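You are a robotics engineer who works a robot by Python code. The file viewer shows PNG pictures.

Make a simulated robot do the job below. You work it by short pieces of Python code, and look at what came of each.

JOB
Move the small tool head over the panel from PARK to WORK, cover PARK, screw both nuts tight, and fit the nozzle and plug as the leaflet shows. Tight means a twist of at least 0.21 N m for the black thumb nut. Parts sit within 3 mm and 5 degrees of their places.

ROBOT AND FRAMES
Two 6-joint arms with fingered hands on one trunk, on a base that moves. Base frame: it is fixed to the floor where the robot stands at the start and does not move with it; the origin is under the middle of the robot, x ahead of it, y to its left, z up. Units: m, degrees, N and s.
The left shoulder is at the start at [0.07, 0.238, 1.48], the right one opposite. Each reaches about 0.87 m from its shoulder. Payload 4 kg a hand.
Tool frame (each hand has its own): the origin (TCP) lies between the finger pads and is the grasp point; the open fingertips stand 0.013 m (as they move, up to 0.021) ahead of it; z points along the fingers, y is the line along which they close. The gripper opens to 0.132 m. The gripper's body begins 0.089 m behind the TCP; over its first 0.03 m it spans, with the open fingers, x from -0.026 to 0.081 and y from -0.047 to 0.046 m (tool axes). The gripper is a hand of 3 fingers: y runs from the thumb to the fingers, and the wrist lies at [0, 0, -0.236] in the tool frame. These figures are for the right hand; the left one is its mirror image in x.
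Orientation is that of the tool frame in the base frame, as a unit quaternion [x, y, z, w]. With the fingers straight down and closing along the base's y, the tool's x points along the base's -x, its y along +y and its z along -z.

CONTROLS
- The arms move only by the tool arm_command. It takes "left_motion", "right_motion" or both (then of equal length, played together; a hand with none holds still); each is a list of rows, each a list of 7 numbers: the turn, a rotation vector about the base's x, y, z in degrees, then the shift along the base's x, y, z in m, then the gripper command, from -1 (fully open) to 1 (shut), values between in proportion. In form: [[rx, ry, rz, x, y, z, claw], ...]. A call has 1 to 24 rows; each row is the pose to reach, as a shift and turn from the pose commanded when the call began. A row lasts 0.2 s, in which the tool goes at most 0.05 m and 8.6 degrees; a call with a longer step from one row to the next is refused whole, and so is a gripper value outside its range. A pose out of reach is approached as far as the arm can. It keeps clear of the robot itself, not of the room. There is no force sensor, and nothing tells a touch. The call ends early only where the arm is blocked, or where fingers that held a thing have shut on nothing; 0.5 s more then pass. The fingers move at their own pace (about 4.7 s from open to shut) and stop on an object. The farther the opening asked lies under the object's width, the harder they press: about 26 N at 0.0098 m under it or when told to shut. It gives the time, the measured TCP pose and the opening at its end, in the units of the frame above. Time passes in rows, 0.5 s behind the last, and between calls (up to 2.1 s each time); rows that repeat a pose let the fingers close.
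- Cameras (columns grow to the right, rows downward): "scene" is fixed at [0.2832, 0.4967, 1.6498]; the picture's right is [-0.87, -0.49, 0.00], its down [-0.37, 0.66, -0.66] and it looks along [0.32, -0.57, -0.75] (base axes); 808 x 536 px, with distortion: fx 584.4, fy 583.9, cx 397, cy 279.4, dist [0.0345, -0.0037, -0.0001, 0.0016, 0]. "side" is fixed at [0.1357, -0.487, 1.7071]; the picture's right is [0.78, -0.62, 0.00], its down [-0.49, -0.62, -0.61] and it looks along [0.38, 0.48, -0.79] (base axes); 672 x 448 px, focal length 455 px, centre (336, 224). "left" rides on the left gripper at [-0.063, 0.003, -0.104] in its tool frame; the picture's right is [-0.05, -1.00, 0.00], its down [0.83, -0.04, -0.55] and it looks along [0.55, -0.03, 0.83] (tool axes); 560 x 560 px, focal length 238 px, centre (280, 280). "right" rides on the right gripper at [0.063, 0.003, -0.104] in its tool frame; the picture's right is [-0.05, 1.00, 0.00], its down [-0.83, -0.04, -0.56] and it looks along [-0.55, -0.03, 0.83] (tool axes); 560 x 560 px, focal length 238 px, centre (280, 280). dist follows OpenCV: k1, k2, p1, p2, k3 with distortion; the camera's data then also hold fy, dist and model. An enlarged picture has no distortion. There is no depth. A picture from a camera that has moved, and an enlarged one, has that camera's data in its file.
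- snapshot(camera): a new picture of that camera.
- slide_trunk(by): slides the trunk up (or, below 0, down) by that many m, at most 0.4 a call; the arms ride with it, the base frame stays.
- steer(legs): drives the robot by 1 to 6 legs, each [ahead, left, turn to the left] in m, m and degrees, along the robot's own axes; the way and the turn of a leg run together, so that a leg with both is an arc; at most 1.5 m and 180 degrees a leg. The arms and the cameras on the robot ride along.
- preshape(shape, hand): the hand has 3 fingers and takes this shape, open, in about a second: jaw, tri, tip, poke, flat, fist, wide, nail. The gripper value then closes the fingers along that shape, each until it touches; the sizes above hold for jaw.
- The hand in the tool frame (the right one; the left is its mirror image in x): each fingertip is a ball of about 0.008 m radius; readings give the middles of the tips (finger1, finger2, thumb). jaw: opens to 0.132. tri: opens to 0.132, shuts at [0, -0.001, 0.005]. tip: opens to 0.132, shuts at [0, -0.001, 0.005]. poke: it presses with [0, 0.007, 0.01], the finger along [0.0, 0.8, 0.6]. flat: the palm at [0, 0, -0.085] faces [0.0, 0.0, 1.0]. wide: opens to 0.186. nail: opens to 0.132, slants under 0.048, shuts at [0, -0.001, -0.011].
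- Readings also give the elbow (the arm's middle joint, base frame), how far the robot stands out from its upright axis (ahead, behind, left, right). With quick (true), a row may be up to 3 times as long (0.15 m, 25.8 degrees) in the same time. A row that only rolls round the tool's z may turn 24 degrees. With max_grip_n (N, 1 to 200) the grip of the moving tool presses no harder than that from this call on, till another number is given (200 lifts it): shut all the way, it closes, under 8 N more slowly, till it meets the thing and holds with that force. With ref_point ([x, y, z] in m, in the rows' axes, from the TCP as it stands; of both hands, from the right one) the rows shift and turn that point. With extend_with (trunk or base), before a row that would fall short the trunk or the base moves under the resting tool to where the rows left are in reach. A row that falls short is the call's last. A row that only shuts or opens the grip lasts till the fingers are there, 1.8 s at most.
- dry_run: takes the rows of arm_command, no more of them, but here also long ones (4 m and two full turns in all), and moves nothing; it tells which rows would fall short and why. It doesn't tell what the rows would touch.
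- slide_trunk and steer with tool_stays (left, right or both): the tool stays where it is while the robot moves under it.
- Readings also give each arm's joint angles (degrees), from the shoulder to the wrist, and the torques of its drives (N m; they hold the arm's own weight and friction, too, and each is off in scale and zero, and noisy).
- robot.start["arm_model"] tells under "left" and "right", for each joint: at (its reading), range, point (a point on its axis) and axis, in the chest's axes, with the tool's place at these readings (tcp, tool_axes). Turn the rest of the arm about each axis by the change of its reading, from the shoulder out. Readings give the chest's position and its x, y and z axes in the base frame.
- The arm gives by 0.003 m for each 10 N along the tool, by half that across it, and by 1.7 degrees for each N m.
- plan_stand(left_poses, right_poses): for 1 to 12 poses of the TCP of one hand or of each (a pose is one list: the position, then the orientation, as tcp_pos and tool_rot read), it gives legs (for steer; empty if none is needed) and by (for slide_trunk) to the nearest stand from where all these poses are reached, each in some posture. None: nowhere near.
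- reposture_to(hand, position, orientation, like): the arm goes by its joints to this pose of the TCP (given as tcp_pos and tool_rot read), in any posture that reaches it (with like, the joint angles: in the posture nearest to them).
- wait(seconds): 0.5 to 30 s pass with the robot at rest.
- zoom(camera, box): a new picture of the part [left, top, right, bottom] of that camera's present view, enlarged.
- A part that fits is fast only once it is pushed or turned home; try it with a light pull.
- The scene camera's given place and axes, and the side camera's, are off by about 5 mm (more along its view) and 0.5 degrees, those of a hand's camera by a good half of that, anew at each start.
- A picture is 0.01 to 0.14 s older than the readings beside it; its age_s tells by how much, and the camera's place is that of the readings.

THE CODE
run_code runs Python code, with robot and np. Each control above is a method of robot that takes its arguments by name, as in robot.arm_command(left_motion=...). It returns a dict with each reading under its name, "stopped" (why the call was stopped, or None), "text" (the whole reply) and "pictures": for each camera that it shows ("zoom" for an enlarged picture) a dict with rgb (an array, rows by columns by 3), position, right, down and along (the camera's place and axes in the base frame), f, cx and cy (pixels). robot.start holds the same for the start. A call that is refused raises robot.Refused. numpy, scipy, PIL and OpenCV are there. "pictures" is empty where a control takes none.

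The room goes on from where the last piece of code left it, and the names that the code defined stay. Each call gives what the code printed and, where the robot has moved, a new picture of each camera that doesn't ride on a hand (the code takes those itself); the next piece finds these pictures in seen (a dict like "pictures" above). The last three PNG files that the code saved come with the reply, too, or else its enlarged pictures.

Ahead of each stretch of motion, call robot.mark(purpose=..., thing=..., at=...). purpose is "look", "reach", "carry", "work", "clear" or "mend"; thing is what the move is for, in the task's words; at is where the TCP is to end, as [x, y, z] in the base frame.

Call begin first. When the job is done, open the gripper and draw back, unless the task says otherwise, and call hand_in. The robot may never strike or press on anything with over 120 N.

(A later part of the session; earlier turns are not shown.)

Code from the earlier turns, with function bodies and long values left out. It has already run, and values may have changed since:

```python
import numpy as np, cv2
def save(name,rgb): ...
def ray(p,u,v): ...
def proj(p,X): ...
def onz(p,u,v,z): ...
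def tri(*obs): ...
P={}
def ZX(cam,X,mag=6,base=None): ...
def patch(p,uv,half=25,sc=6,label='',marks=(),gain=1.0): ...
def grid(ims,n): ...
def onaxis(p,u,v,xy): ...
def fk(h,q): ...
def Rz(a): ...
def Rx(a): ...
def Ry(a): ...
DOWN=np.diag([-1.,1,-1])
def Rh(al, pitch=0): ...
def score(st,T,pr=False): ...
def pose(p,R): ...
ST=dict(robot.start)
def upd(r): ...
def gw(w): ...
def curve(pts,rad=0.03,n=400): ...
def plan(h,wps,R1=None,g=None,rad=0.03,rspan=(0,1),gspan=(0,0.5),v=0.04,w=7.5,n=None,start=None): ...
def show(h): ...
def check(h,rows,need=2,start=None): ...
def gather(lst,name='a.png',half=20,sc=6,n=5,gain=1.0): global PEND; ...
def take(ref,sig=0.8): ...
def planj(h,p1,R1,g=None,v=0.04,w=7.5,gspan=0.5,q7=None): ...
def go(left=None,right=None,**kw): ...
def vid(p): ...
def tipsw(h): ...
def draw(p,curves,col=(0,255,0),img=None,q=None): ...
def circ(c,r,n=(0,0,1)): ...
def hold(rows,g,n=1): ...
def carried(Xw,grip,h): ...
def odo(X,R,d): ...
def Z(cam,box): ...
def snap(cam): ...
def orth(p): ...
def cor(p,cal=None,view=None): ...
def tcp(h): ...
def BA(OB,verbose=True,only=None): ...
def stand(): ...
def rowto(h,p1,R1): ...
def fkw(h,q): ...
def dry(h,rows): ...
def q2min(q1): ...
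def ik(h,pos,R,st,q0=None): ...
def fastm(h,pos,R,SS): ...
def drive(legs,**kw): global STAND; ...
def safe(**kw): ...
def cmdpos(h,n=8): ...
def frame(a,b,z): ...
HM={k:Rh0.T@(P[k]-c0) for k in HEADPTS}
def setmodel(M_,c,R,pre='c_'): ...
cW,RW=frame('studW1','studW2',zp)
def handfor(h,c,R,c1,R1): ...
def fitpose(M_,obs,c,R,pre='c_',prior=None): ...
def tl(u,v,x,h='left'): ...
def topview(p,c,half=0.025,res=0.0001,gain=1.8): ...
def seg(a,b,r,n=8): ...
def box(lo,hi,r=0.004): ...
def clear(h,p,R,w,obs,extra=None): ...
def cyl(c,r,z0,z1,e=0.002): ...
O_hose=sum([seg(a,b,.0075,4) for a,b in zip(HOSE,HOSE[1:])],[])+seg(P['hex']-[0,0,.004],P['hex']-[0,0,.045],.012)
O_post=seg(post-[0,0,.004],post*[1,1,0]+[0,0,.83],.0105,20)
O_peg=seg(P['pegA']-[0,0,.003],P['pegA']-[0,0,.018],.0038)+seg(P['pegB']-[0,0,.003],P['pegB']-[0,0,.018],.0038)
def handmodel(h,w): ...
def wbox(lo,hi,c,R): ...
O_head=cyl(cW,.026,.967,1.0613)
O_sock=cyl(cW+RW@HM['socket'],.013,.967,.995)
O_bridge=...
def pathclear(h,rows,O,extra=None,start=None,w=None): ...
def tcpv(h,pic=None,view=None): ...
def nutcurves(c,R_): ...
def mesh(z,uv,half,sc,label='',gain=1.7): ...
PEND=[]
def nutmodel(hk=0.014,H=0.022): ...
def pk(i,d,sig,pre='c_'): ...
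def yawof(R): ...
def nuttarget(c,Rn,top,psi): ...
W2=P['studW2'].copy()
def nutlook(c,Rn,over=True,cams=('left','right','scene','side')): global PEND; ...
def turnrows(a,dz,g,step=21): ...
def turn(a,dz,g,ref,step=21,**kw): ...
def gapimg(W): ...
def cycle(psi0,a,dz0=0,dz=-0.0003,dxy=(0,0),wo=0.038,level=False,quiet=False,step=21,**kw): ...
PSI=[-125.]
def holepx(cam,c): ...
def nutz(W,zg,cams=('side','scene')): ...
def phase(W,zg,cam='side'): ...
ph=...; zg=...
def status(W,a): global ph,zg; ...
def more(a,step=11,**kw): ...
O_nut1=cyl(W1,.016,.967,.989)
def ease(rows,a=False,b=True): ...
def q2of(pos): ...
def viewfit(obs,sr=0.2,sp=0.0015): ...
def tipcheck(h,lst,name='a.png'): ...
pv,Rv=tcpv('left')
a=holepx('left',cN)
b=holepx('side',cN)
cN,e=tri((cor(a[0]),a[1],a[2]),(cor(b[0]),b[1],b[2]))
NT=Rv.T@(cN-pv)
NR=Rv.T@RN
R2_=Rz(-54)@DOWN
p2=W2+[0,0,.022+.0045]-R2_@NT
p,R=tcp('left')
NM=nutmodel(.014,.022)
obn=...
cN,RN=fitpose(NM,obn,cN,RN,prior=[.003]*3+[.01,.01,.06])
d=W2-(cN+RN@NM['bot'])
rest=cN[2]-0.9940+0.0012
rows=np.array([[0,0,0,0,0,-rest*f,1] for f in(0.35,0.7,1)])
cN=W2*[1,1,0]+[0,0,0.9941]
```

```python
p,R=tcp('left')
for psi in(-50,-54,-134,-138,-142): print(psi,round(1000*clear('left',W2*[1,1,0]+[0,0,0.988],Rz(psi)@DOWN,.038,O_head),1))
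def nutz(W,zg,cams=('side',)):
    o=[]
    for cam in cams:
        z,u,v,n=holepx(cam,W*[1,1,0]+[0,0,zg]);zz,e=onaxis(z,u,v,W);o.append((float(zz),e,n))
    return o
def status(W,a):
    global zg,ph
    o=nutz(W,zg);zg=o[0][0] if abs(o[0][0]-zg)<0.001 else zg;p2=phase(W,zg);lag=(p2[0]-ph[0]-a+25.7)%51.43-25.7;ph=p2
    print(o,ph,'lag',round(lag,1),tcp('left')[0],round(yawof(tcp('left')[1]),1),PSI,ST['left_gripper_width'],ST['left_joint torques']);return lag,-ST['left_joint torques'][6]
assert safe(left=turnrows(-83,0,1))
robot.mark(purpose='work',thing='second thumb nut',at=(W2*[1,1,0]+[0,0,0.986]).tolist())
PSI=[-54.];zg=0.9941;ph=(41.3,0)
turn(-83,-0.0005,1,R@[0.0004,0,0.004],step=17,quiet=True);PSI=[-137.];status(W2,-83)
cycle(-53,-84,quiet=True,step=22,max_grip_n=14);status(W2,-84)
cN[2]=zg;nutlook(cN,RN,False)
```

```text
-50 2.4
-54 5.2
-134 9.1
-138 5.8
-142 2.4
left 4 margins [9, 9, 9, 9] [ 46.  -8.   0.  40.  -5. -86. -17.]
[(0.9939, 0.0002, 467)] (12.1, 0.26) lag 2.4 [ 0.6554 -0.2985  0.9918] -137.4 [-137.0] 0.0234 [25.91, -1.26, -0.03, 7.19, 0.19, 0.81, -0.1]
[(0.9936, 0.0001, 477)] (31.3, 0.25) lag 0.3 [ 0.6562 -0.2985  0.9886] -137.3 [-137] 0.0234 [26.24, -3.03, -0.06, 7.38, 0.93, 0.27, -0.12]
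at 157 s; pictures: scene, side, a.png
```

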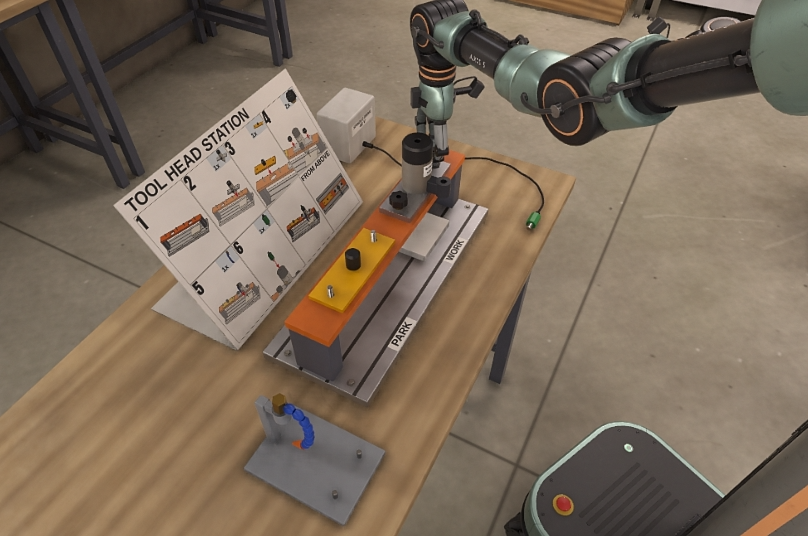

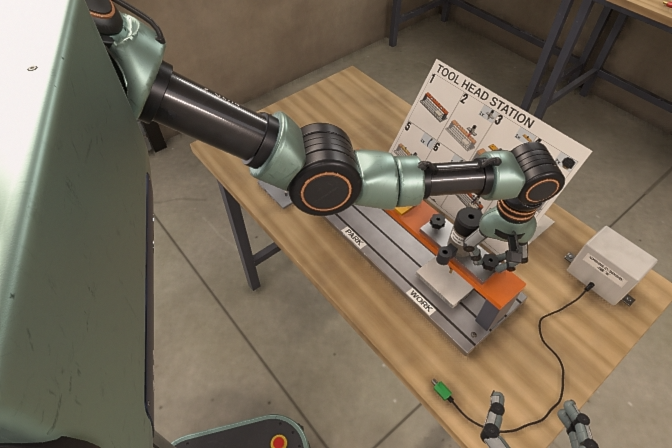

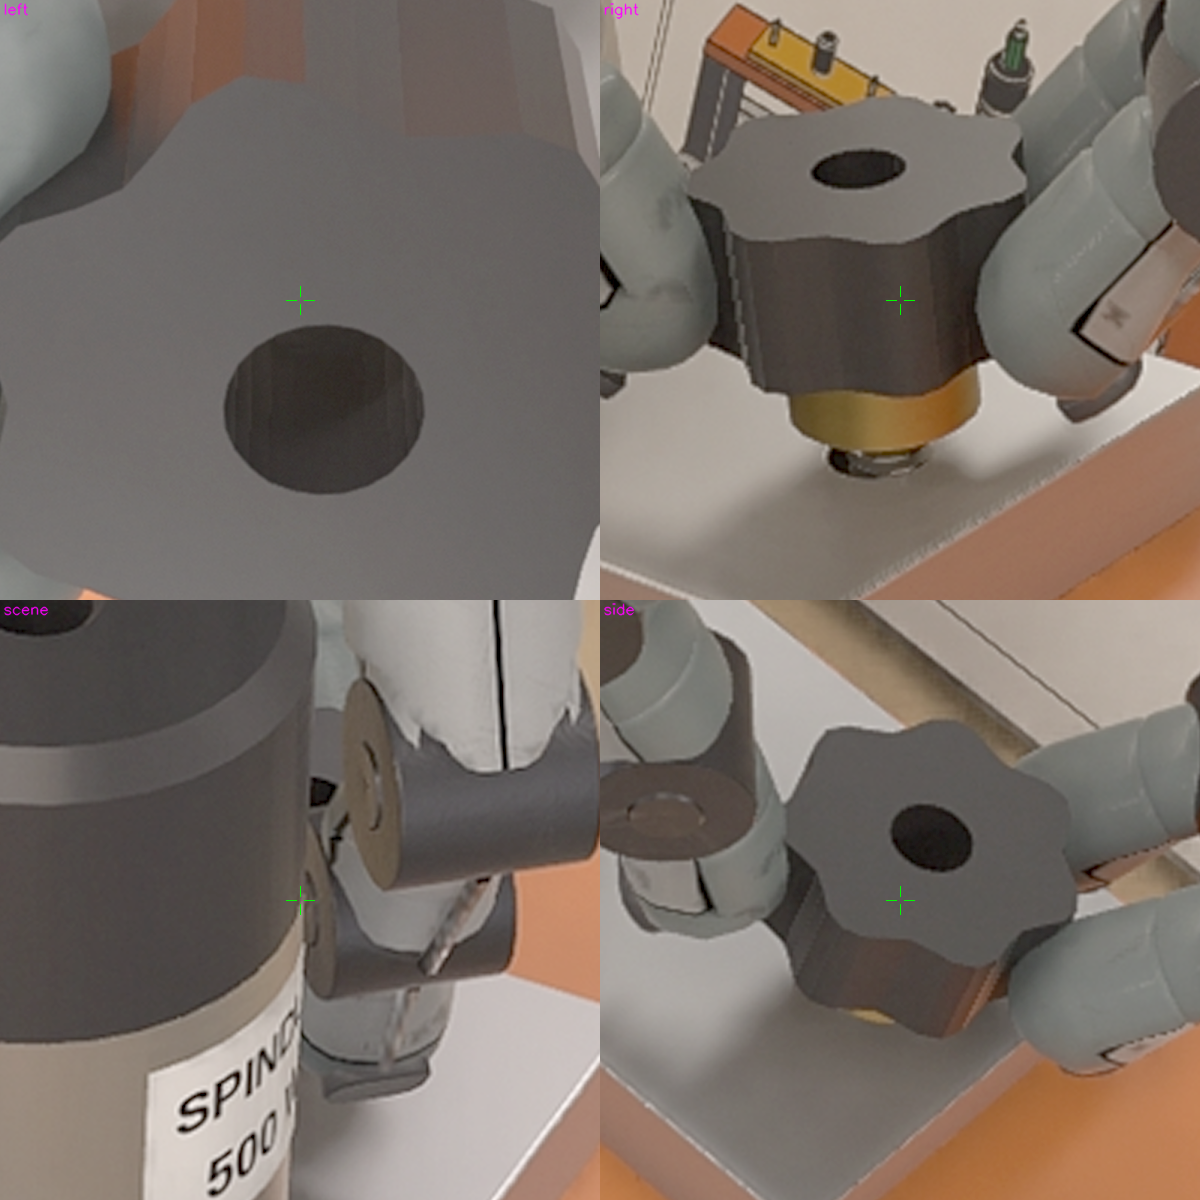

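```python
robot.mark(purpose='work',thing='second thumb nut',at=(W2*[1,1,0]+[0,0,0.986]).tolist())
for i in range(17):
    z0=zg;r=cycle(-53.5,-85,dxy=(0.0005,0.001) if i==0 else (0,0),dz=-0.00027,quiet=True,step=22 if zg>0.9895 else 12);lag,tq=status(W2,-85)
    if r['stopped'] or tq>0.22 or abs(lag)>7 or zg>z0-0.00005: break
cN[2]=zg;nutlook(cN,RN,False)
```

```text
[(0.9933, 0.0002, 472)] (49.3, 0.24) lag 0.1 [ 0.6575 -0.2981  0.989 ] -138.8 [-138.5] 0.0231 [23.96, -2.65, -0.11, 6.67, 0.67, -0.34, -0.12]
[(0.9931, 0.0001, 479)] (15.4, 0.27) lag -0.3 [ 0.6552 -0.2989  0.99  ] -138.9 [-138.5] 0.025 [23.16, -1.27, 0.0, 6.4, 0.19, -0.18, -0.1]
[(0.9928, 0.0001, 470)] (35.8, 0.26) lag 2.5 [ 0.6568 -0.2983  0.9877] -138.7 [-138.5] 0.0247 [26.96, -1.93, -0.05, 6.88, 0.54, 0.22, -0.07]
[(0.9925, 0.0001, 472)] (5.6, 0.25) lag 3.4 [ 0.6564 -0.2978  0.9876] -138.8 [-138.5] 0.0236 [26.98, -1.77, -0.12, 7.7, 0.48, 0.38, -0.1]
[(0.9922, 0.0002, 468)] (23.2, 0.26) lag -0.3 [ 0.6569 -0.2982  0.9879] -138.8 [-138.5] 0.0239 [26.24, -2.04, -0.14, 7.45, 0.39, 0.2, 0.01]
[(0.9919, 0.0001, 469)] (41.1, 0.25) lag 0.0 [ 0.6568 -0.2986  0.9879] -138.5 [-138.5] 0.0231 [23.76, -1.7, 0.01, 6.63, 0.43, -0.31, 0.0]
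[(0.9916, 0.0001, 467)] (7.2, 0.25) lag -0.3 [ 0.657  -0.2986  0.9876] -138.7 [-138.5] 0.0227 [22.81, -1.72, 0.07, 6.24, -0.01, -0.26, -0.07]
[(0.9913, 0.0002, 469)] (27.1, 0.26) lag 2.0 [ 0.6571 -0.298   0.9882] -138.9 [-138.5] 0.0228 [25.45, -3.17, 0.02, 6.38, 0.76, 0.02, -0.12]
[(0.991, 0.0001, 466)] (46.1, 0.24) lag 1.1 [ 0.6565 -0.2991  0.9862] -138.8 [-138.5] 0.0224 [23.61, -2.36, 0.03, 6.45, 0.74, -0.44, -0.12]
[(0.9908, 0.0001, 465)] (13.9, 0.26) lag 1.4 [ 0.6562 -0.2989  0.9874] -138.5 [-138.5] 0.0217 [27.16, -2.12, -0.12, 6.98, 0.11, 0.37, -0.08]
[(0.9905, 0.0001, 465)] (31.1, 0.24) lag -0.7 [ 0.6576 -0.2992  0.9876] -138.9 [-138.5] 0.0239 [23.9, -2.14, -0.02, 6.06, 0.26, -0.38, -0.08]
[(0.9901, 0.0001, 473)] (48.7, 0.25) lag -0.3 [ 0.6566 -0.2988  0.9861] -138.5 [-138.5] 0.0243 [26.71, -2.3, 0.0, 7.24, 0.35, 0.18, -0.01]
[(0.9899, 0.0002, 467)] (17.4, 0.27) lag 2.3 [ 0.657  -0.2991  0.9865] -138.8 [-138.5] 0.0249 [25.15, -1.7, 0.04, 6.21, -0.03, -0.48, -0.11]
[(0.9896, 0.0001, 468)] (36.5, 0.25) lag 1.2 [ 0.6569 -0.2993  0.986 ] -138.7 [-138.5] 0.0232 [24.95, -1.24, -0.01, 6.02, 0.17, -0.31, 0.01]
[(0.9893, 0.0001, 462)] (5.0, 0.25) lag 2.1 [ 0.6556 -0.2983  0.9867] -138.7 [-138.5] 0.0232 [25.12, -2.05, -0.04, 6.22, 0.19, 0.33, -0.07]
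[(0.9891, 0.0001, 459)] (28.5, 0.26) lag 5.6 [ 0.6561 -0.2993  0.9861] -138.4 [-138.5] 0.0246 [26.51, -2.35, -0.09, 6.88, 0.59, -0.07, -0.46]
at 231 s; pictures: scene, side, a.png
```

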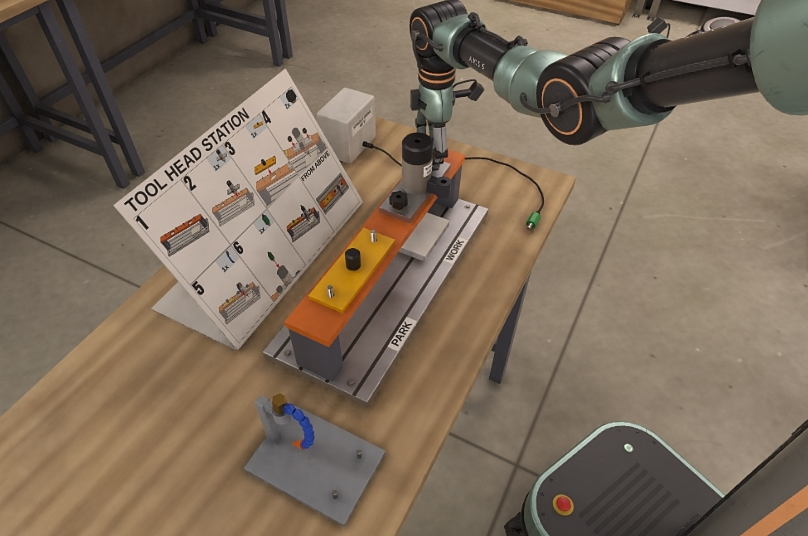

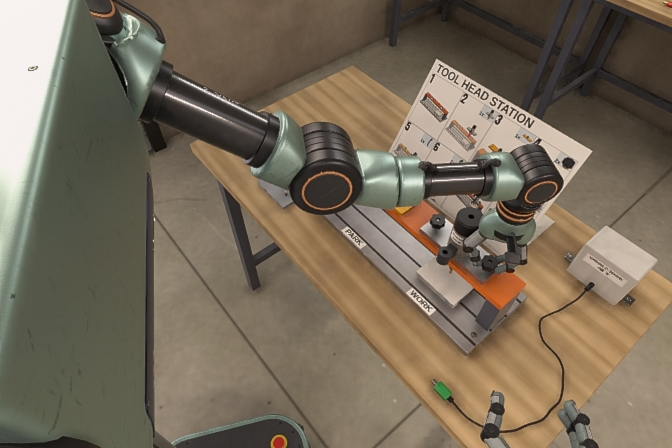

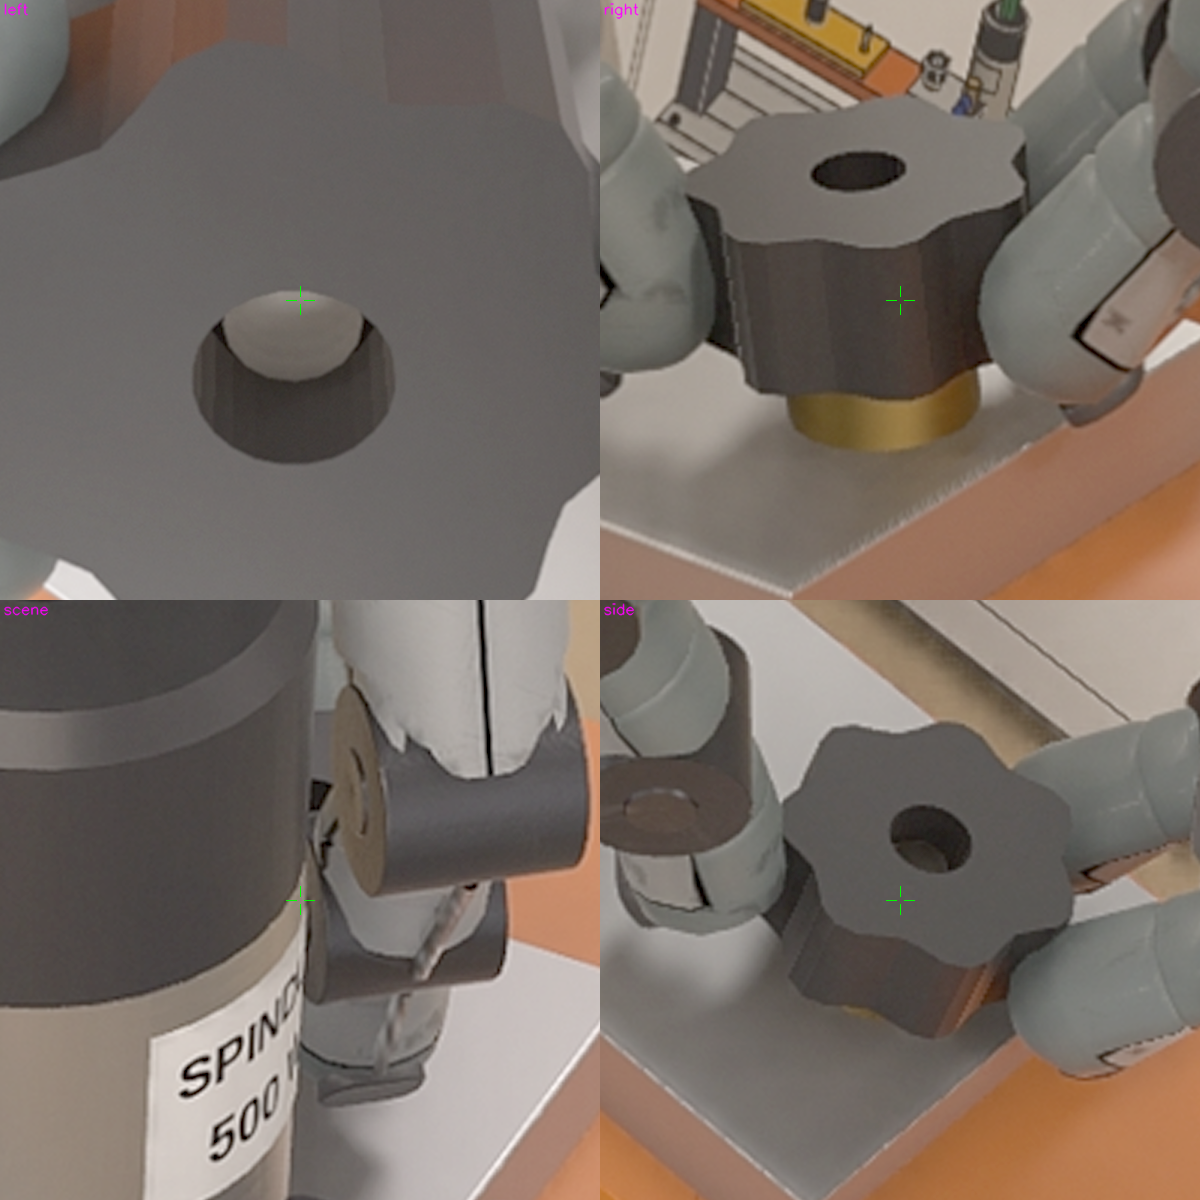

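```python
NUT2=(zg,ph);O_nut2=cyl(W2,.016,.967,.989)
RZ_=Rz(-179.5)@DOWN;Zg=P['hex']+[-0.009,0,-0.0142+0.0045]+0.0005*RZ_[:,1]
robot.mark(purpose='clear',thing='second thumb nut',at=tcp('left')[0].tolist());go(left=np.array([[0,0,0,0,0,0,gw(0.038)]]),quiet=True);status(W2,0)
p,R=tcp('left');preZ=Zg+[0,0,0.028]
rows=ease(plan('left',[p+[0.002,-0.004,0.108],[0.672,-0.165,1.094],[0.632,0.03,1.035],preZ+[0,-0.012,0.012],preZ],RZ_,gw(0.034),rad=[0.022,0.05,0.08,0.02],v=0.046,rspan=(0.25,0.7),gspan=(0.25,0.7)),a=True)
assert safe(left=rows) and check('left',rows,3);print([q2of(p+r[3:6]) for r in rows])
assert pathclear('left',rows,O_hose+O_post+O_bridge+O_head+O_sock+O_nut1)>=4
robot.mark(purpose='reach',thing='nozzle',at=Zg.tolist());go(left=rows);print(preZ)
save('b.png',snap('left')['rgb'])
setmodel(HM,cW+[-0.0007,0.0003,0.0003],RW)
gather([(c,'c_'+k) for c in('side','scene') for k in ['headtop','socket','hp_nl','hp_nr']]+[('right','c_socket'),('right','c_headtop'),('left','pegA'),('left','pegB')],half=50,sc=3,n=4,gain=1.5)
```

```text
[(0.9893, 0.0001, 456)] (29.6, 0.27) lag 1.1 [ 0.6561 -0.2998  0.9866] -138.5 [-138.5] 0.0385 [24.99, -1.02, -0.06, 6.17, 0.05, 0.04, -0.06]
left 18 margins [9, 9, 8, 9, 7, 5, 4, 3, 5, 7, 11, 15, 21, 27, 34, 40, 41, 42] [-10.  63.   0.  75.  66. -73. -80.]
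left 18 margins [9, 9, 8, 9, 7, 5, 4, 3, 5, 7, 11, 15, 21, 27, 34, 40, 41, 42] [-10.  63.   0.  75.  66. -73. -80.]
[-7, -7, -8, -7, -3, 1, 7, 12, 18, 25, 31, 38, 45, 52, 58, 63, 63, 62]
clear mm [5, 6, 13, 24, 20, 20, 24, 53, 68, 49, 37, 35, 32, 50, 32, 11, 10, 11]
left [0.5978 0.2354 0.9897] z [-0.006 -0.    -1.   ] y [ 0.0098 -1.     -0.    ] w 0.0354 q [-9.0, 62.1, 0.0, 73.9, 65.4, -73.9, -80.2] tau [7.26, 9.82, -0.1, 2.43, 0.11, -0.04, 0.0] tips [[-0.0117, 0.0253, 0.0051], [0.0112, 0.0263, 0.0045], [-0.0006, -0.0272, 0.0042]]
[0.5953 0.2361 0.9902]
at 237 s; pictures: scene, side, b.png, a.png
```

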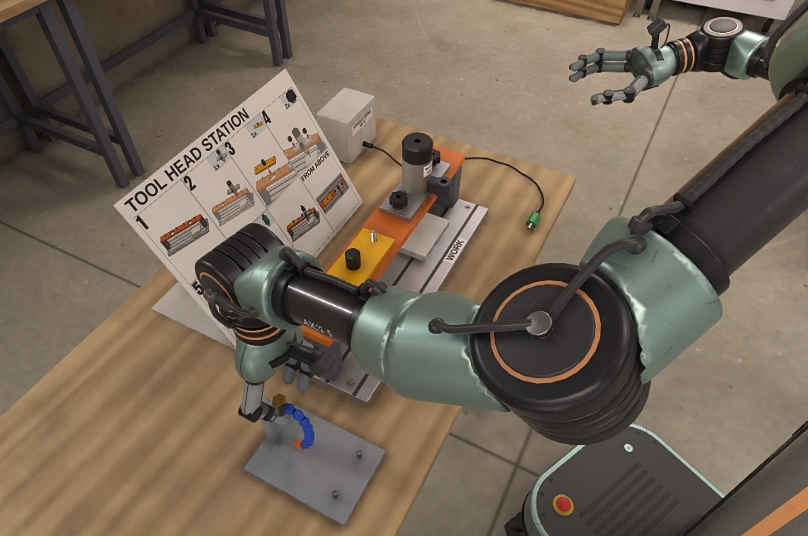

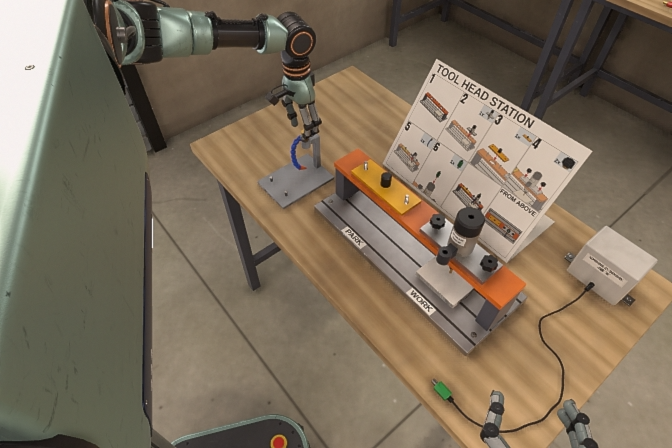

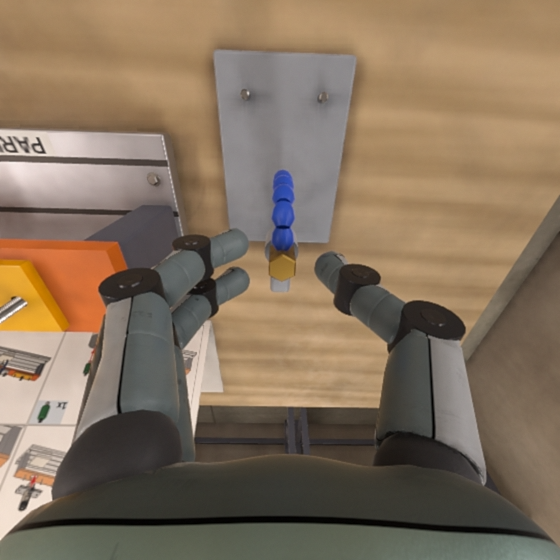

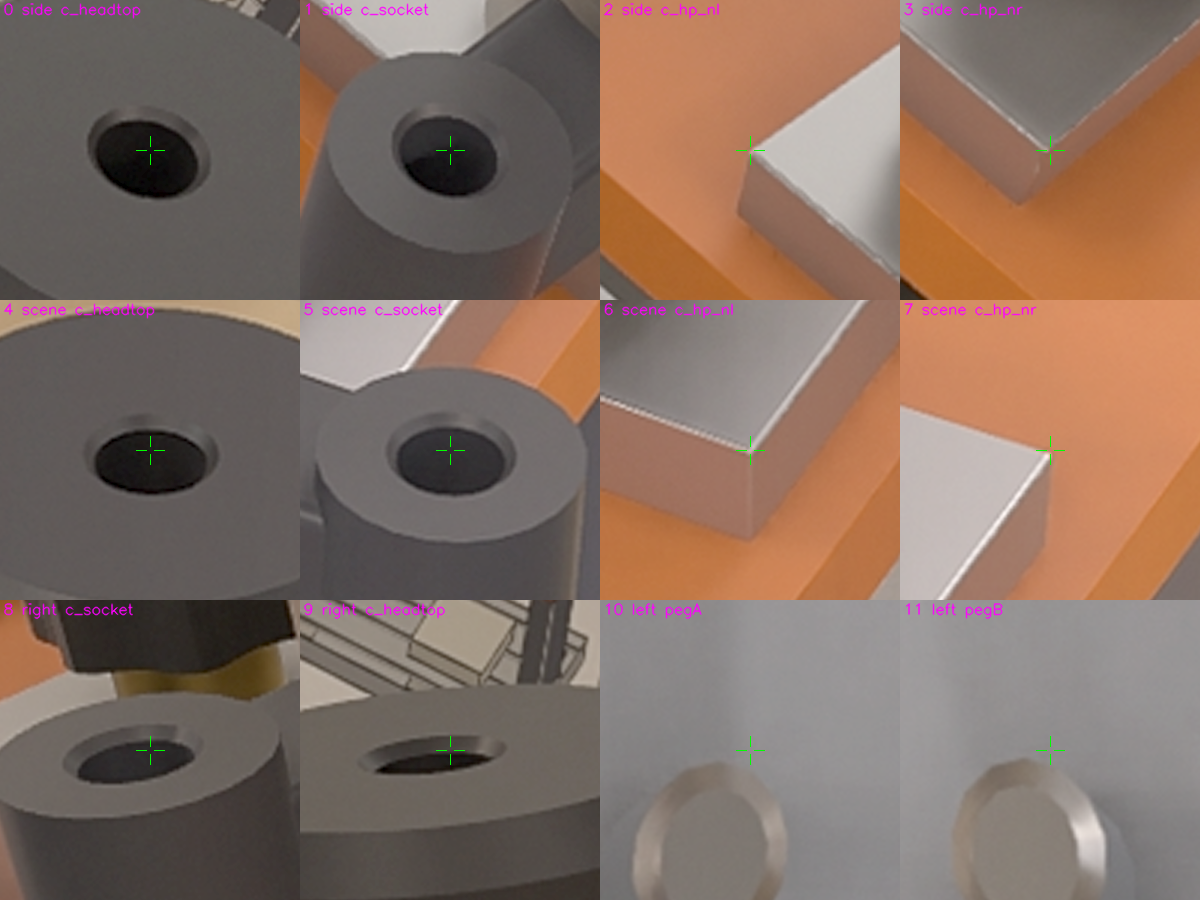

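```python
o=take({0:(149,152),1:(450,152),4:(151,453),5:(451,454),8:(134,754),9:(433,755)},0.6)
P['plugsock'],e1=tri(*[(cor(x[1]),x[2],x[3]) for x in(o[0],o[2])]);P['nozsock'],e2=tri(*[(cor(x[1]),x[2],x[3]) for x in(o[1],o[3])]);print(P['plugsock'],e1,P['nozsock'],e2)
gather([('left',k) for k in ['hex','pegA','pegB']],half=120,sc=2,n=3,gain=1.3)
```

```text
[ 0.6525 -0.2322  1.0613] [0.0, 0.0] [ 0.6005 -0.2334  0.995 ] [0.0001, 0.0001]
at 237 s; pictures: a.png
```

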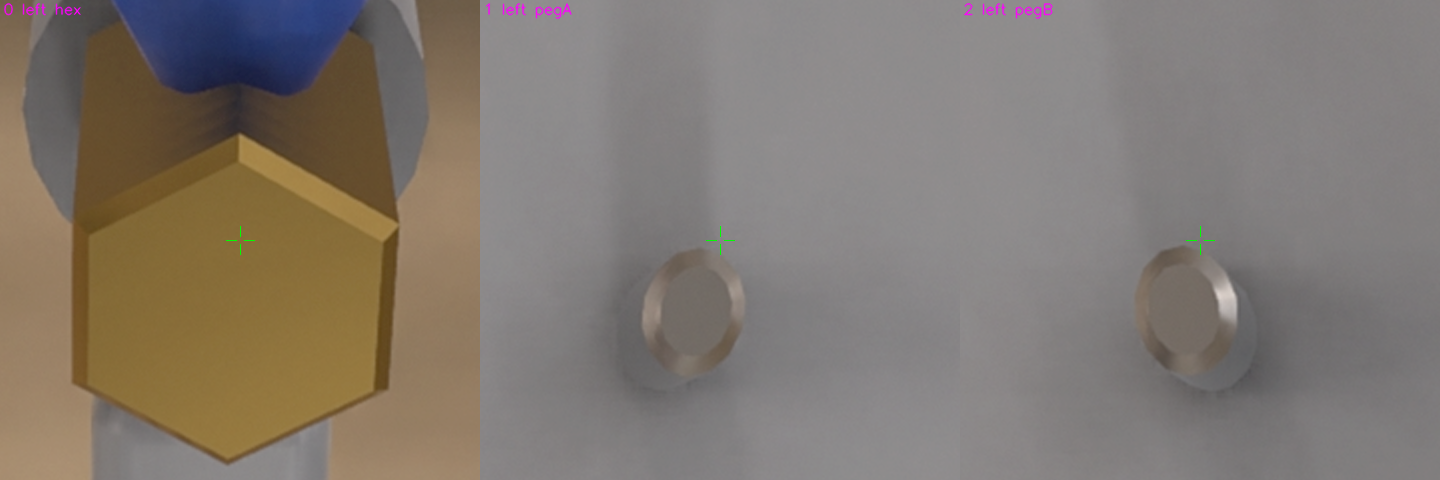

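```python
viewfit(take({0:(233,314),1:(696,310),2:(1183,309)},1.0),sp=0.0025)
q=cor(PEND[0][1]);hv=[onz(q,x[2],x[3],P['hex'][2])-P['hex'] for d_ in((240,162),(383,241),(375,391),(228,459),(87,386),(89,235)) for x in take({0:d_})]
print([(round(np.degrees(np.arctan2(v[1],v[0])),1),round(np.hypot(v[0],v[1]),4)) for v in hv])
st=tcpv('left');print(st[0],tcp('left')[0]);RZ_=Rz(-179)@DOWN;Zg=P['hex']+[-0.009,0,-0.0142+0.0045]+0.0005*RZ_[:,1]
rows=plan('left',[Zg+[0,0,0.018],Zg],RZ_,gw(0.026),rad=0.004,v=0.01,rspan=(0,0.3),start=st);assert safe(left=rows);rows=hold(rows,1.0,2)
robot.mark(purpose='reach',thing='nozzle',at=Zg.tolist());go(left=rows,max_grip_n=16);print(Zg)
def bright(im,g=0.65): return (255*(im/255.)**g).astype(np.uint8)
def views(X,cams=('left','right','scene','side'),half=150,sc=2,name='a.png',curves=None,mag=6):
    global PEND;PEND=[];ims=[]
    for cam in cams:
        z=ZX(cam,X,mag if cam!=cams[0] else mag/2);uv=proj(cor(z),X)[0];im=mesh(z,uv,half,sc,cam,gain=1.4)
        for c in curves or []:
            q=(proj(cor(z),c)-uv)*sc+half*sc;cv2.polylines(im,[np.round(q*16).astype(np.int32)],False,(0,255,0),1,cv2.LINE_AA,4)
        ims.append(im)
    save(name,grid(ims,2))
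views(P['hex'])
```

```text
viewfit [-0.4 -0.1  0.4 -0.5  0.2  0.5  0.4  1.5  1.3 -0.1 -1.4 -0.5]
[(np.float64(-179.2), np.float64(0.0087)), (np.float64(122.4), np.float64(0.0086)), (np.float64(61.0), np.float64(0.0088)), (np.float64(2.0), np.float64(0.0089)), (np.float64(-56.9), np.float64(0.0086)), (np.float64(-119.6), np.float64(0.0085))]
[0.5941 0.2355 0.9887] [0.5978 0.2354 0.9897]
left 4 margins [41, 41, 41, 41] [ -5.  57.   0.  69.  60. -74. -83.]
left [0.5974 0.2366 0.9621] z [ 0.0041 -0.012  -0.9999] y [ 0.0158 -0.9998  0.012 ] w 0.0116 q [-6.5, 57.7, 0.0, 69.5, 62.0, -72.5, -83.1] tau [7.11, 9.62, 0.0, 2.84, 0.03, -0.08, -0.01] tips [[-0.0119, 0.0124, 0.0053], [0.0126, 0.0149, 0.0048], [-0.0002, -0.0121, 0.003]]
[0.5953 0.2361 0.9622]
at 240 s; pictures: scene, side, a.png
```

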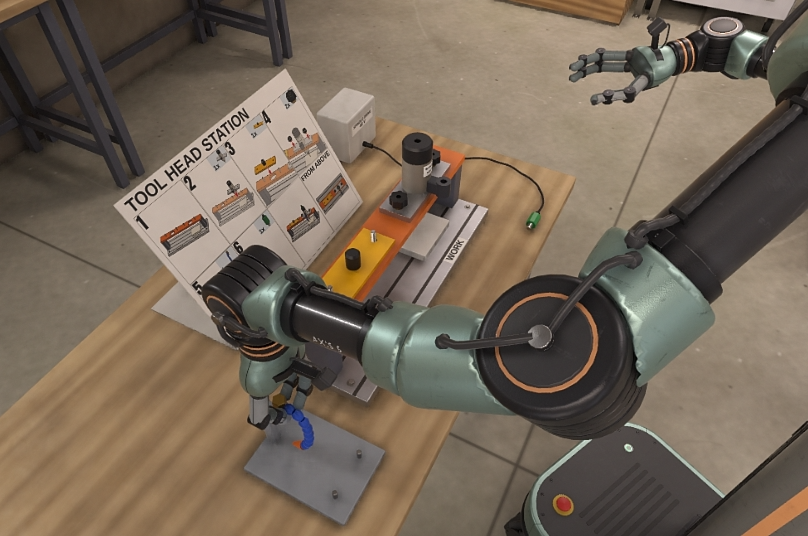

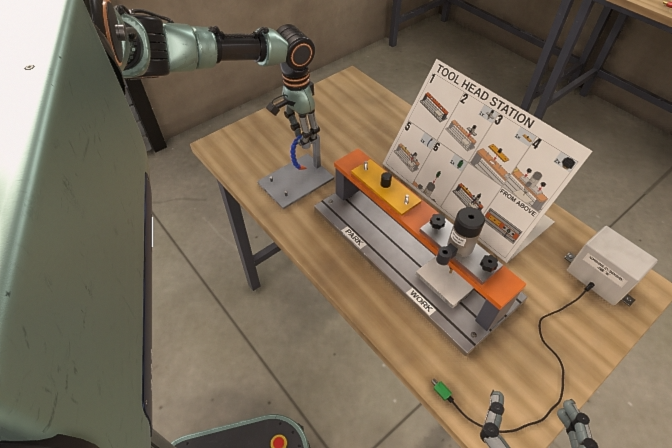

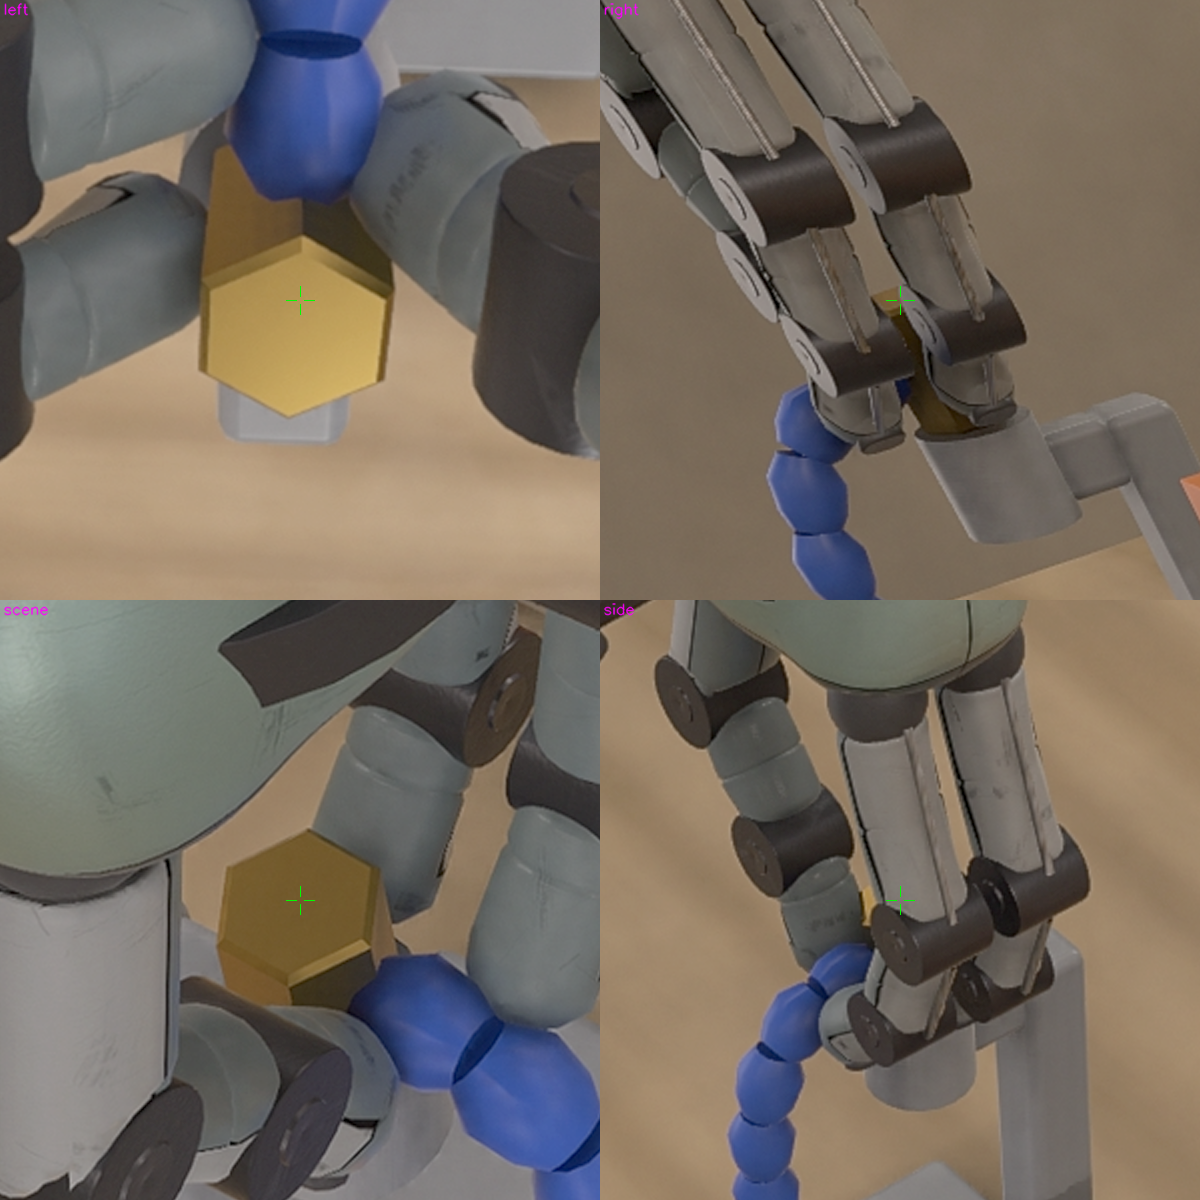

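```python
GRIP_Z=tcp('left');NS=P['nozsock']
robot.mark(purpose='carry',thing='nozzle',at=(NS+[-0.009,0,0.0143]).tolist())
rows=np.array([[0,0,0,0,0,z,1] for z in(0.003,0.009,0.017,0.025,0.031)]);assert safe(left=rows);go(left=rows)
cZ=P['hex']+[0,0,0.031];views(cZ-[0,0,0.02])
V1=list(PEND);views(P['noztip']+[-0.01,0,0.041],cams=('right','right','scene','side'),half=100,sc=3,name='b.png');V2=list(PEND)
```

```text
left 5 margins [42, 42, 42, 42, 42] [-10.  63.   0.  75.  67. -73. -79.]
left [0.5987 0.2365 0.9933] z [ 0.0041 -0.01   -0.9999] y [ 0.0158 -0.9998  0.01  ] w 0.0115 q [-10.4, 63.6, 0.0, 74.4, 67.6, -72.6, -79.6] tau [8.57, 9.48, -0.06, 1.96, 0.01, -0.07, -0.07] tips [[-0.0119, 0.0124, 0.0053], [0.0126, 0.0149, 0.0048], [-0.0002, -0.0131, 0.0043]]
at 241 s; pictures: scene, side, a.png, b.png
```

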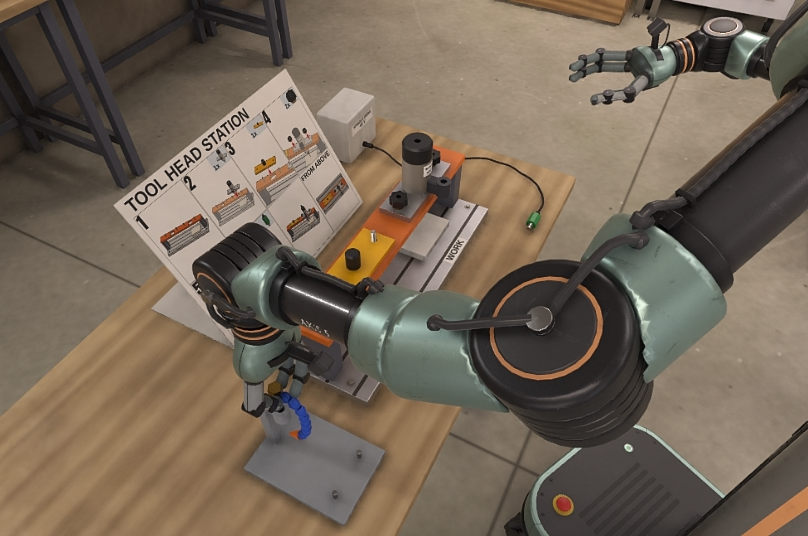

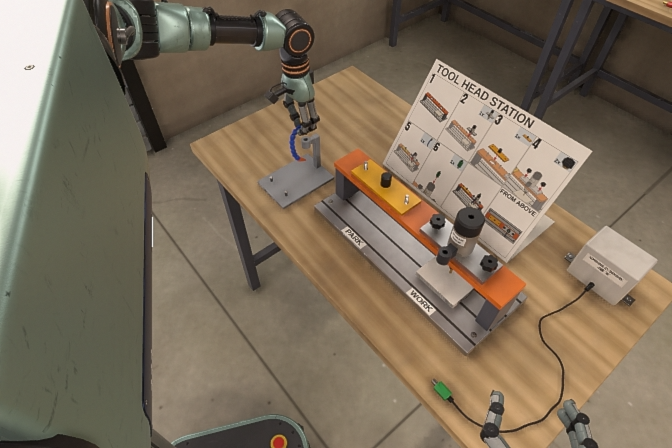

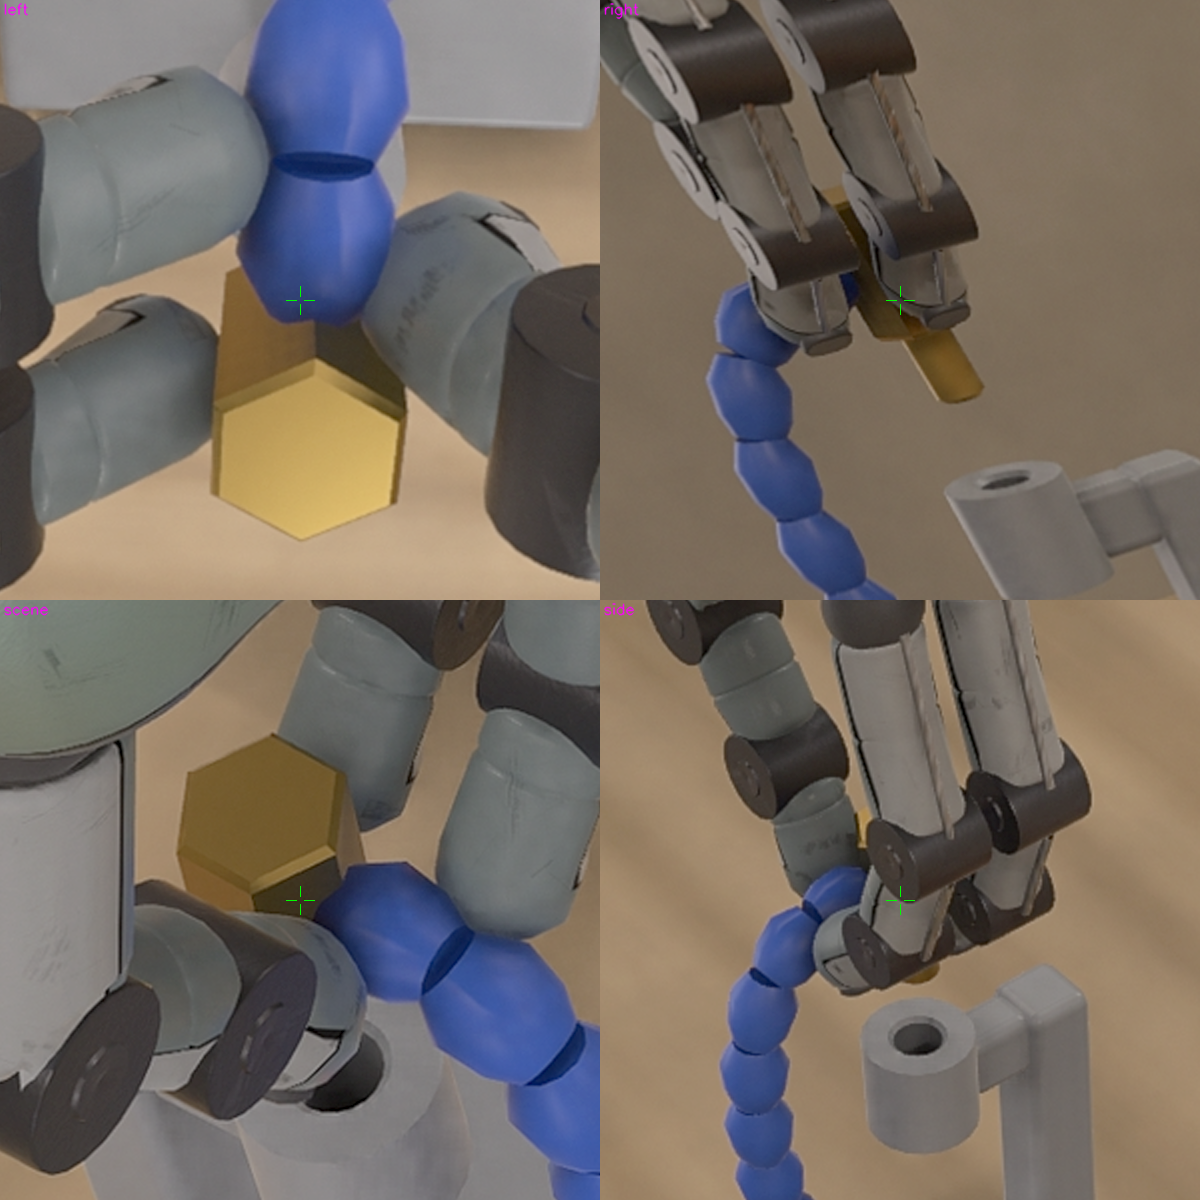

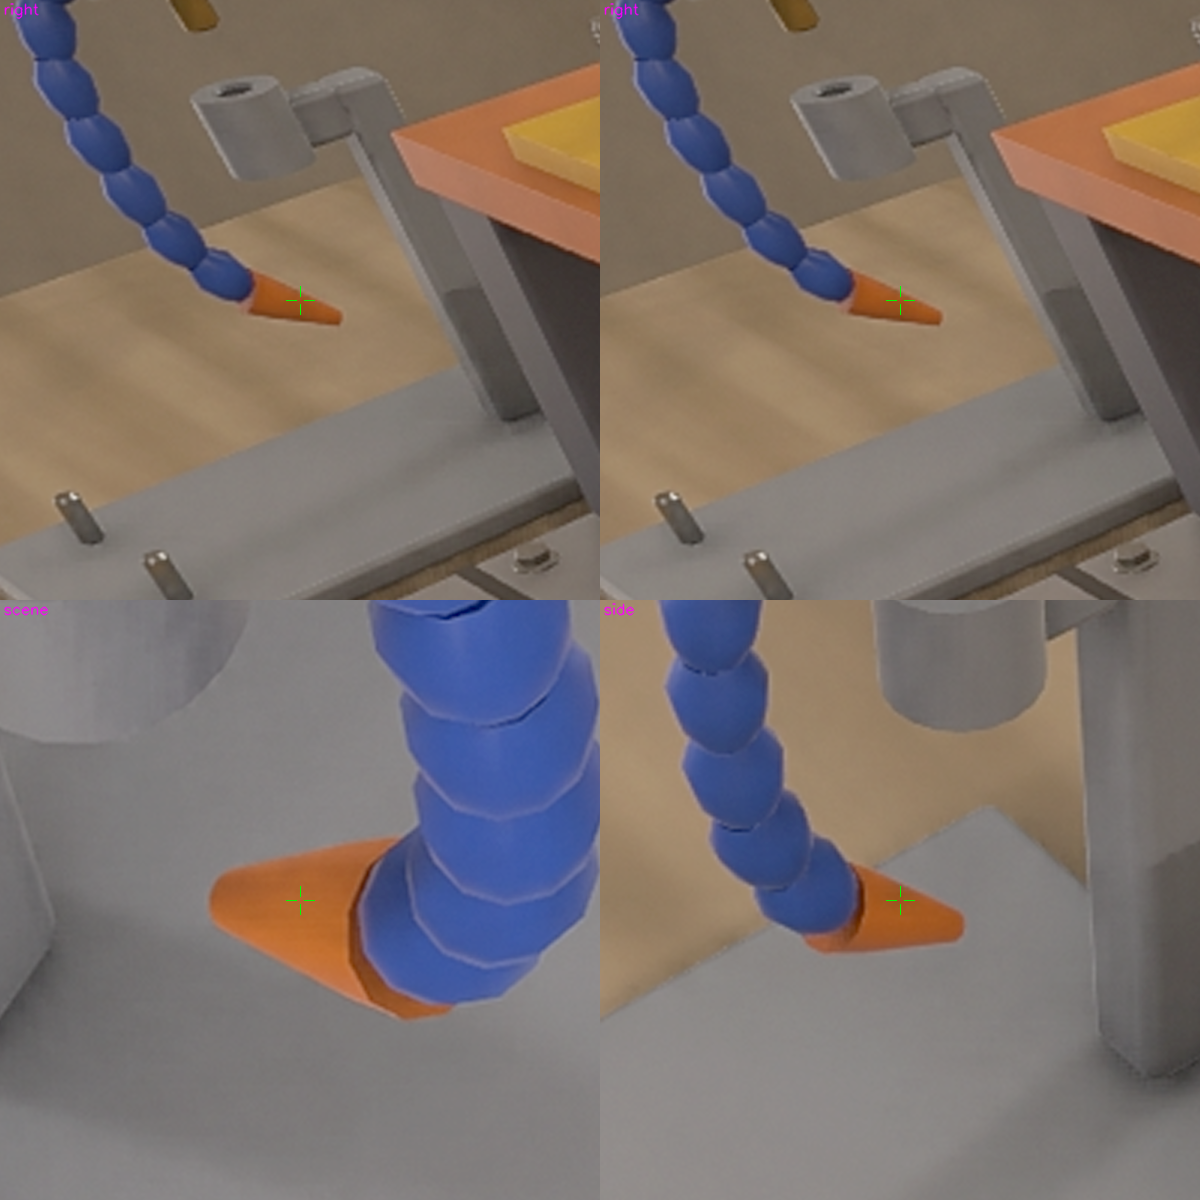

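```python
ZM={'top':np.zeros(3),'tip':Rz(-1.5)@(P['noztip']-P['hex'])}
for k in range(6): ZM[f'h{k}']=Rz(60*k)@[0.0087,0,0]
PEND=V1;obz=pk(0,{'h3':(315,371),'h2':(397,420),'h1':(389,502),'h0':(301,539),'h5':(220,496),'h4':(222,414)},0.7)+pk(2,{'top':(261.5,809.5)},0.8)
hs=pk(3,{'x':(918,1035)},1)[0];zh,e=onaxis(hs[1],hs[2],hs[3],P['hex']);P['holder']=P['hex']*[1,1,0]+[0,0,zh];print('holder',zh,e,P['hex'][2]-zh)
obz+=pk(1,{'holder':(1003,480)},0.7,'');se=pk(1,{'stem':(964,394)},0.7)
PEND=V2;obz+=pk(1,{'tip':(941,318)},0.8)+pk(2,{'tip':(214,902)},1)+pk(3,{'tip':(960,925)},0.8)
for L in(0.038,0.040):
    ZM['stem']=np.array([0,0,-L]);cZ,RZo=fitpose(ZM,obz+se,cZ,Rz(0))
gather([('left',k) for k in ['pegA','pegB']],half=120,sc=2,n=3,gain=1.3)
```

```text
holder 0.9468 0.0016 0.025080489039621012
res [-1.3  2.2  2.3  0.8  1.5 -0.   0.7 -1.8 -1.6 -1.1 -1.6 -0.7 -1.  -0.9
  0.2 -0.7  5.1  1.8  0.4  0.8  0.2 -0.2 -2.2  0.   1.6  0.1  0.2 -0.3
 -2.7 -1.   0.8  0.2 -1.3 -0.   0.1 -0.5] 
sd [0.0002 0.0002 0.0002 0.1239 0.1219 0.387 ] 
pose [0.6053 0.2373 1.0021] [-0.3327  0.4734  0.7882]
res [-1.2  1.9  2.6  0.7  1.7  0.1  0.6 -1.6 -1.8 -0.9 -1.7 -0.7 -1.2 -0.9
  0.1 -2.4  4.2  0.1  0.7 -0.2 -0.6 -1.8 -1.8  2.4  1.4  0.3  0.1  0.1
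 -2.5 -1.6  0.6  0.1 -1.3 -0.2  0.1 -0.2] 
sd [0.0002 0.0002 0.0002 0.1238 0.1219 0.3858] 
pose [0.6049 0.2377 1.003 ] [-0.4831  0.4148  0.7547]
at 241 s; pictures: a.png
```

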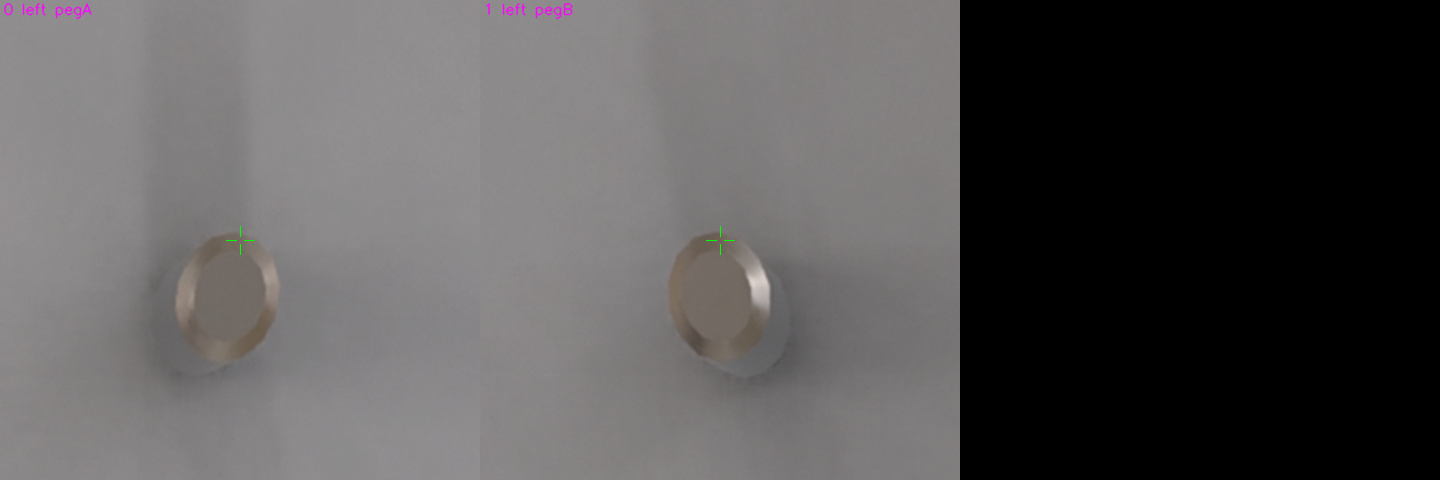

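```python
pg=take({0:(229,295),1:(717,296)},1.0)
gather([('right','holder'),('side','holder'),('scene','holder'),('right','studP1'),('right','pegA'),('right','pegB')],half=60,sc=4,n=3,gain=1.4);V3=list(PEND)
z=ZX('right',cZ-[0,0,.02]);PEND=[];im=mesh(z,proj(cor(z),cZ-[0,0,.02])[0],70,7,'r',gain=1.8);V4=list(PEND)
for c in ([cZ+[0,0,.005],cZ-[0,0,.05]],circ(cZ-[0,0,.039],.0048),circ(cZ,.0087)):
    q=(proj(cor(z),c)-PEND[0][2:4])*7+490;cv2.polylines(im,[np.round(q*16).astype(np.int32)],False,(0,255,0),1,cv2.LINE_AA,4)
save('b.png',im)
```

```text
at 241 s; pictures: a.png, b.png
```

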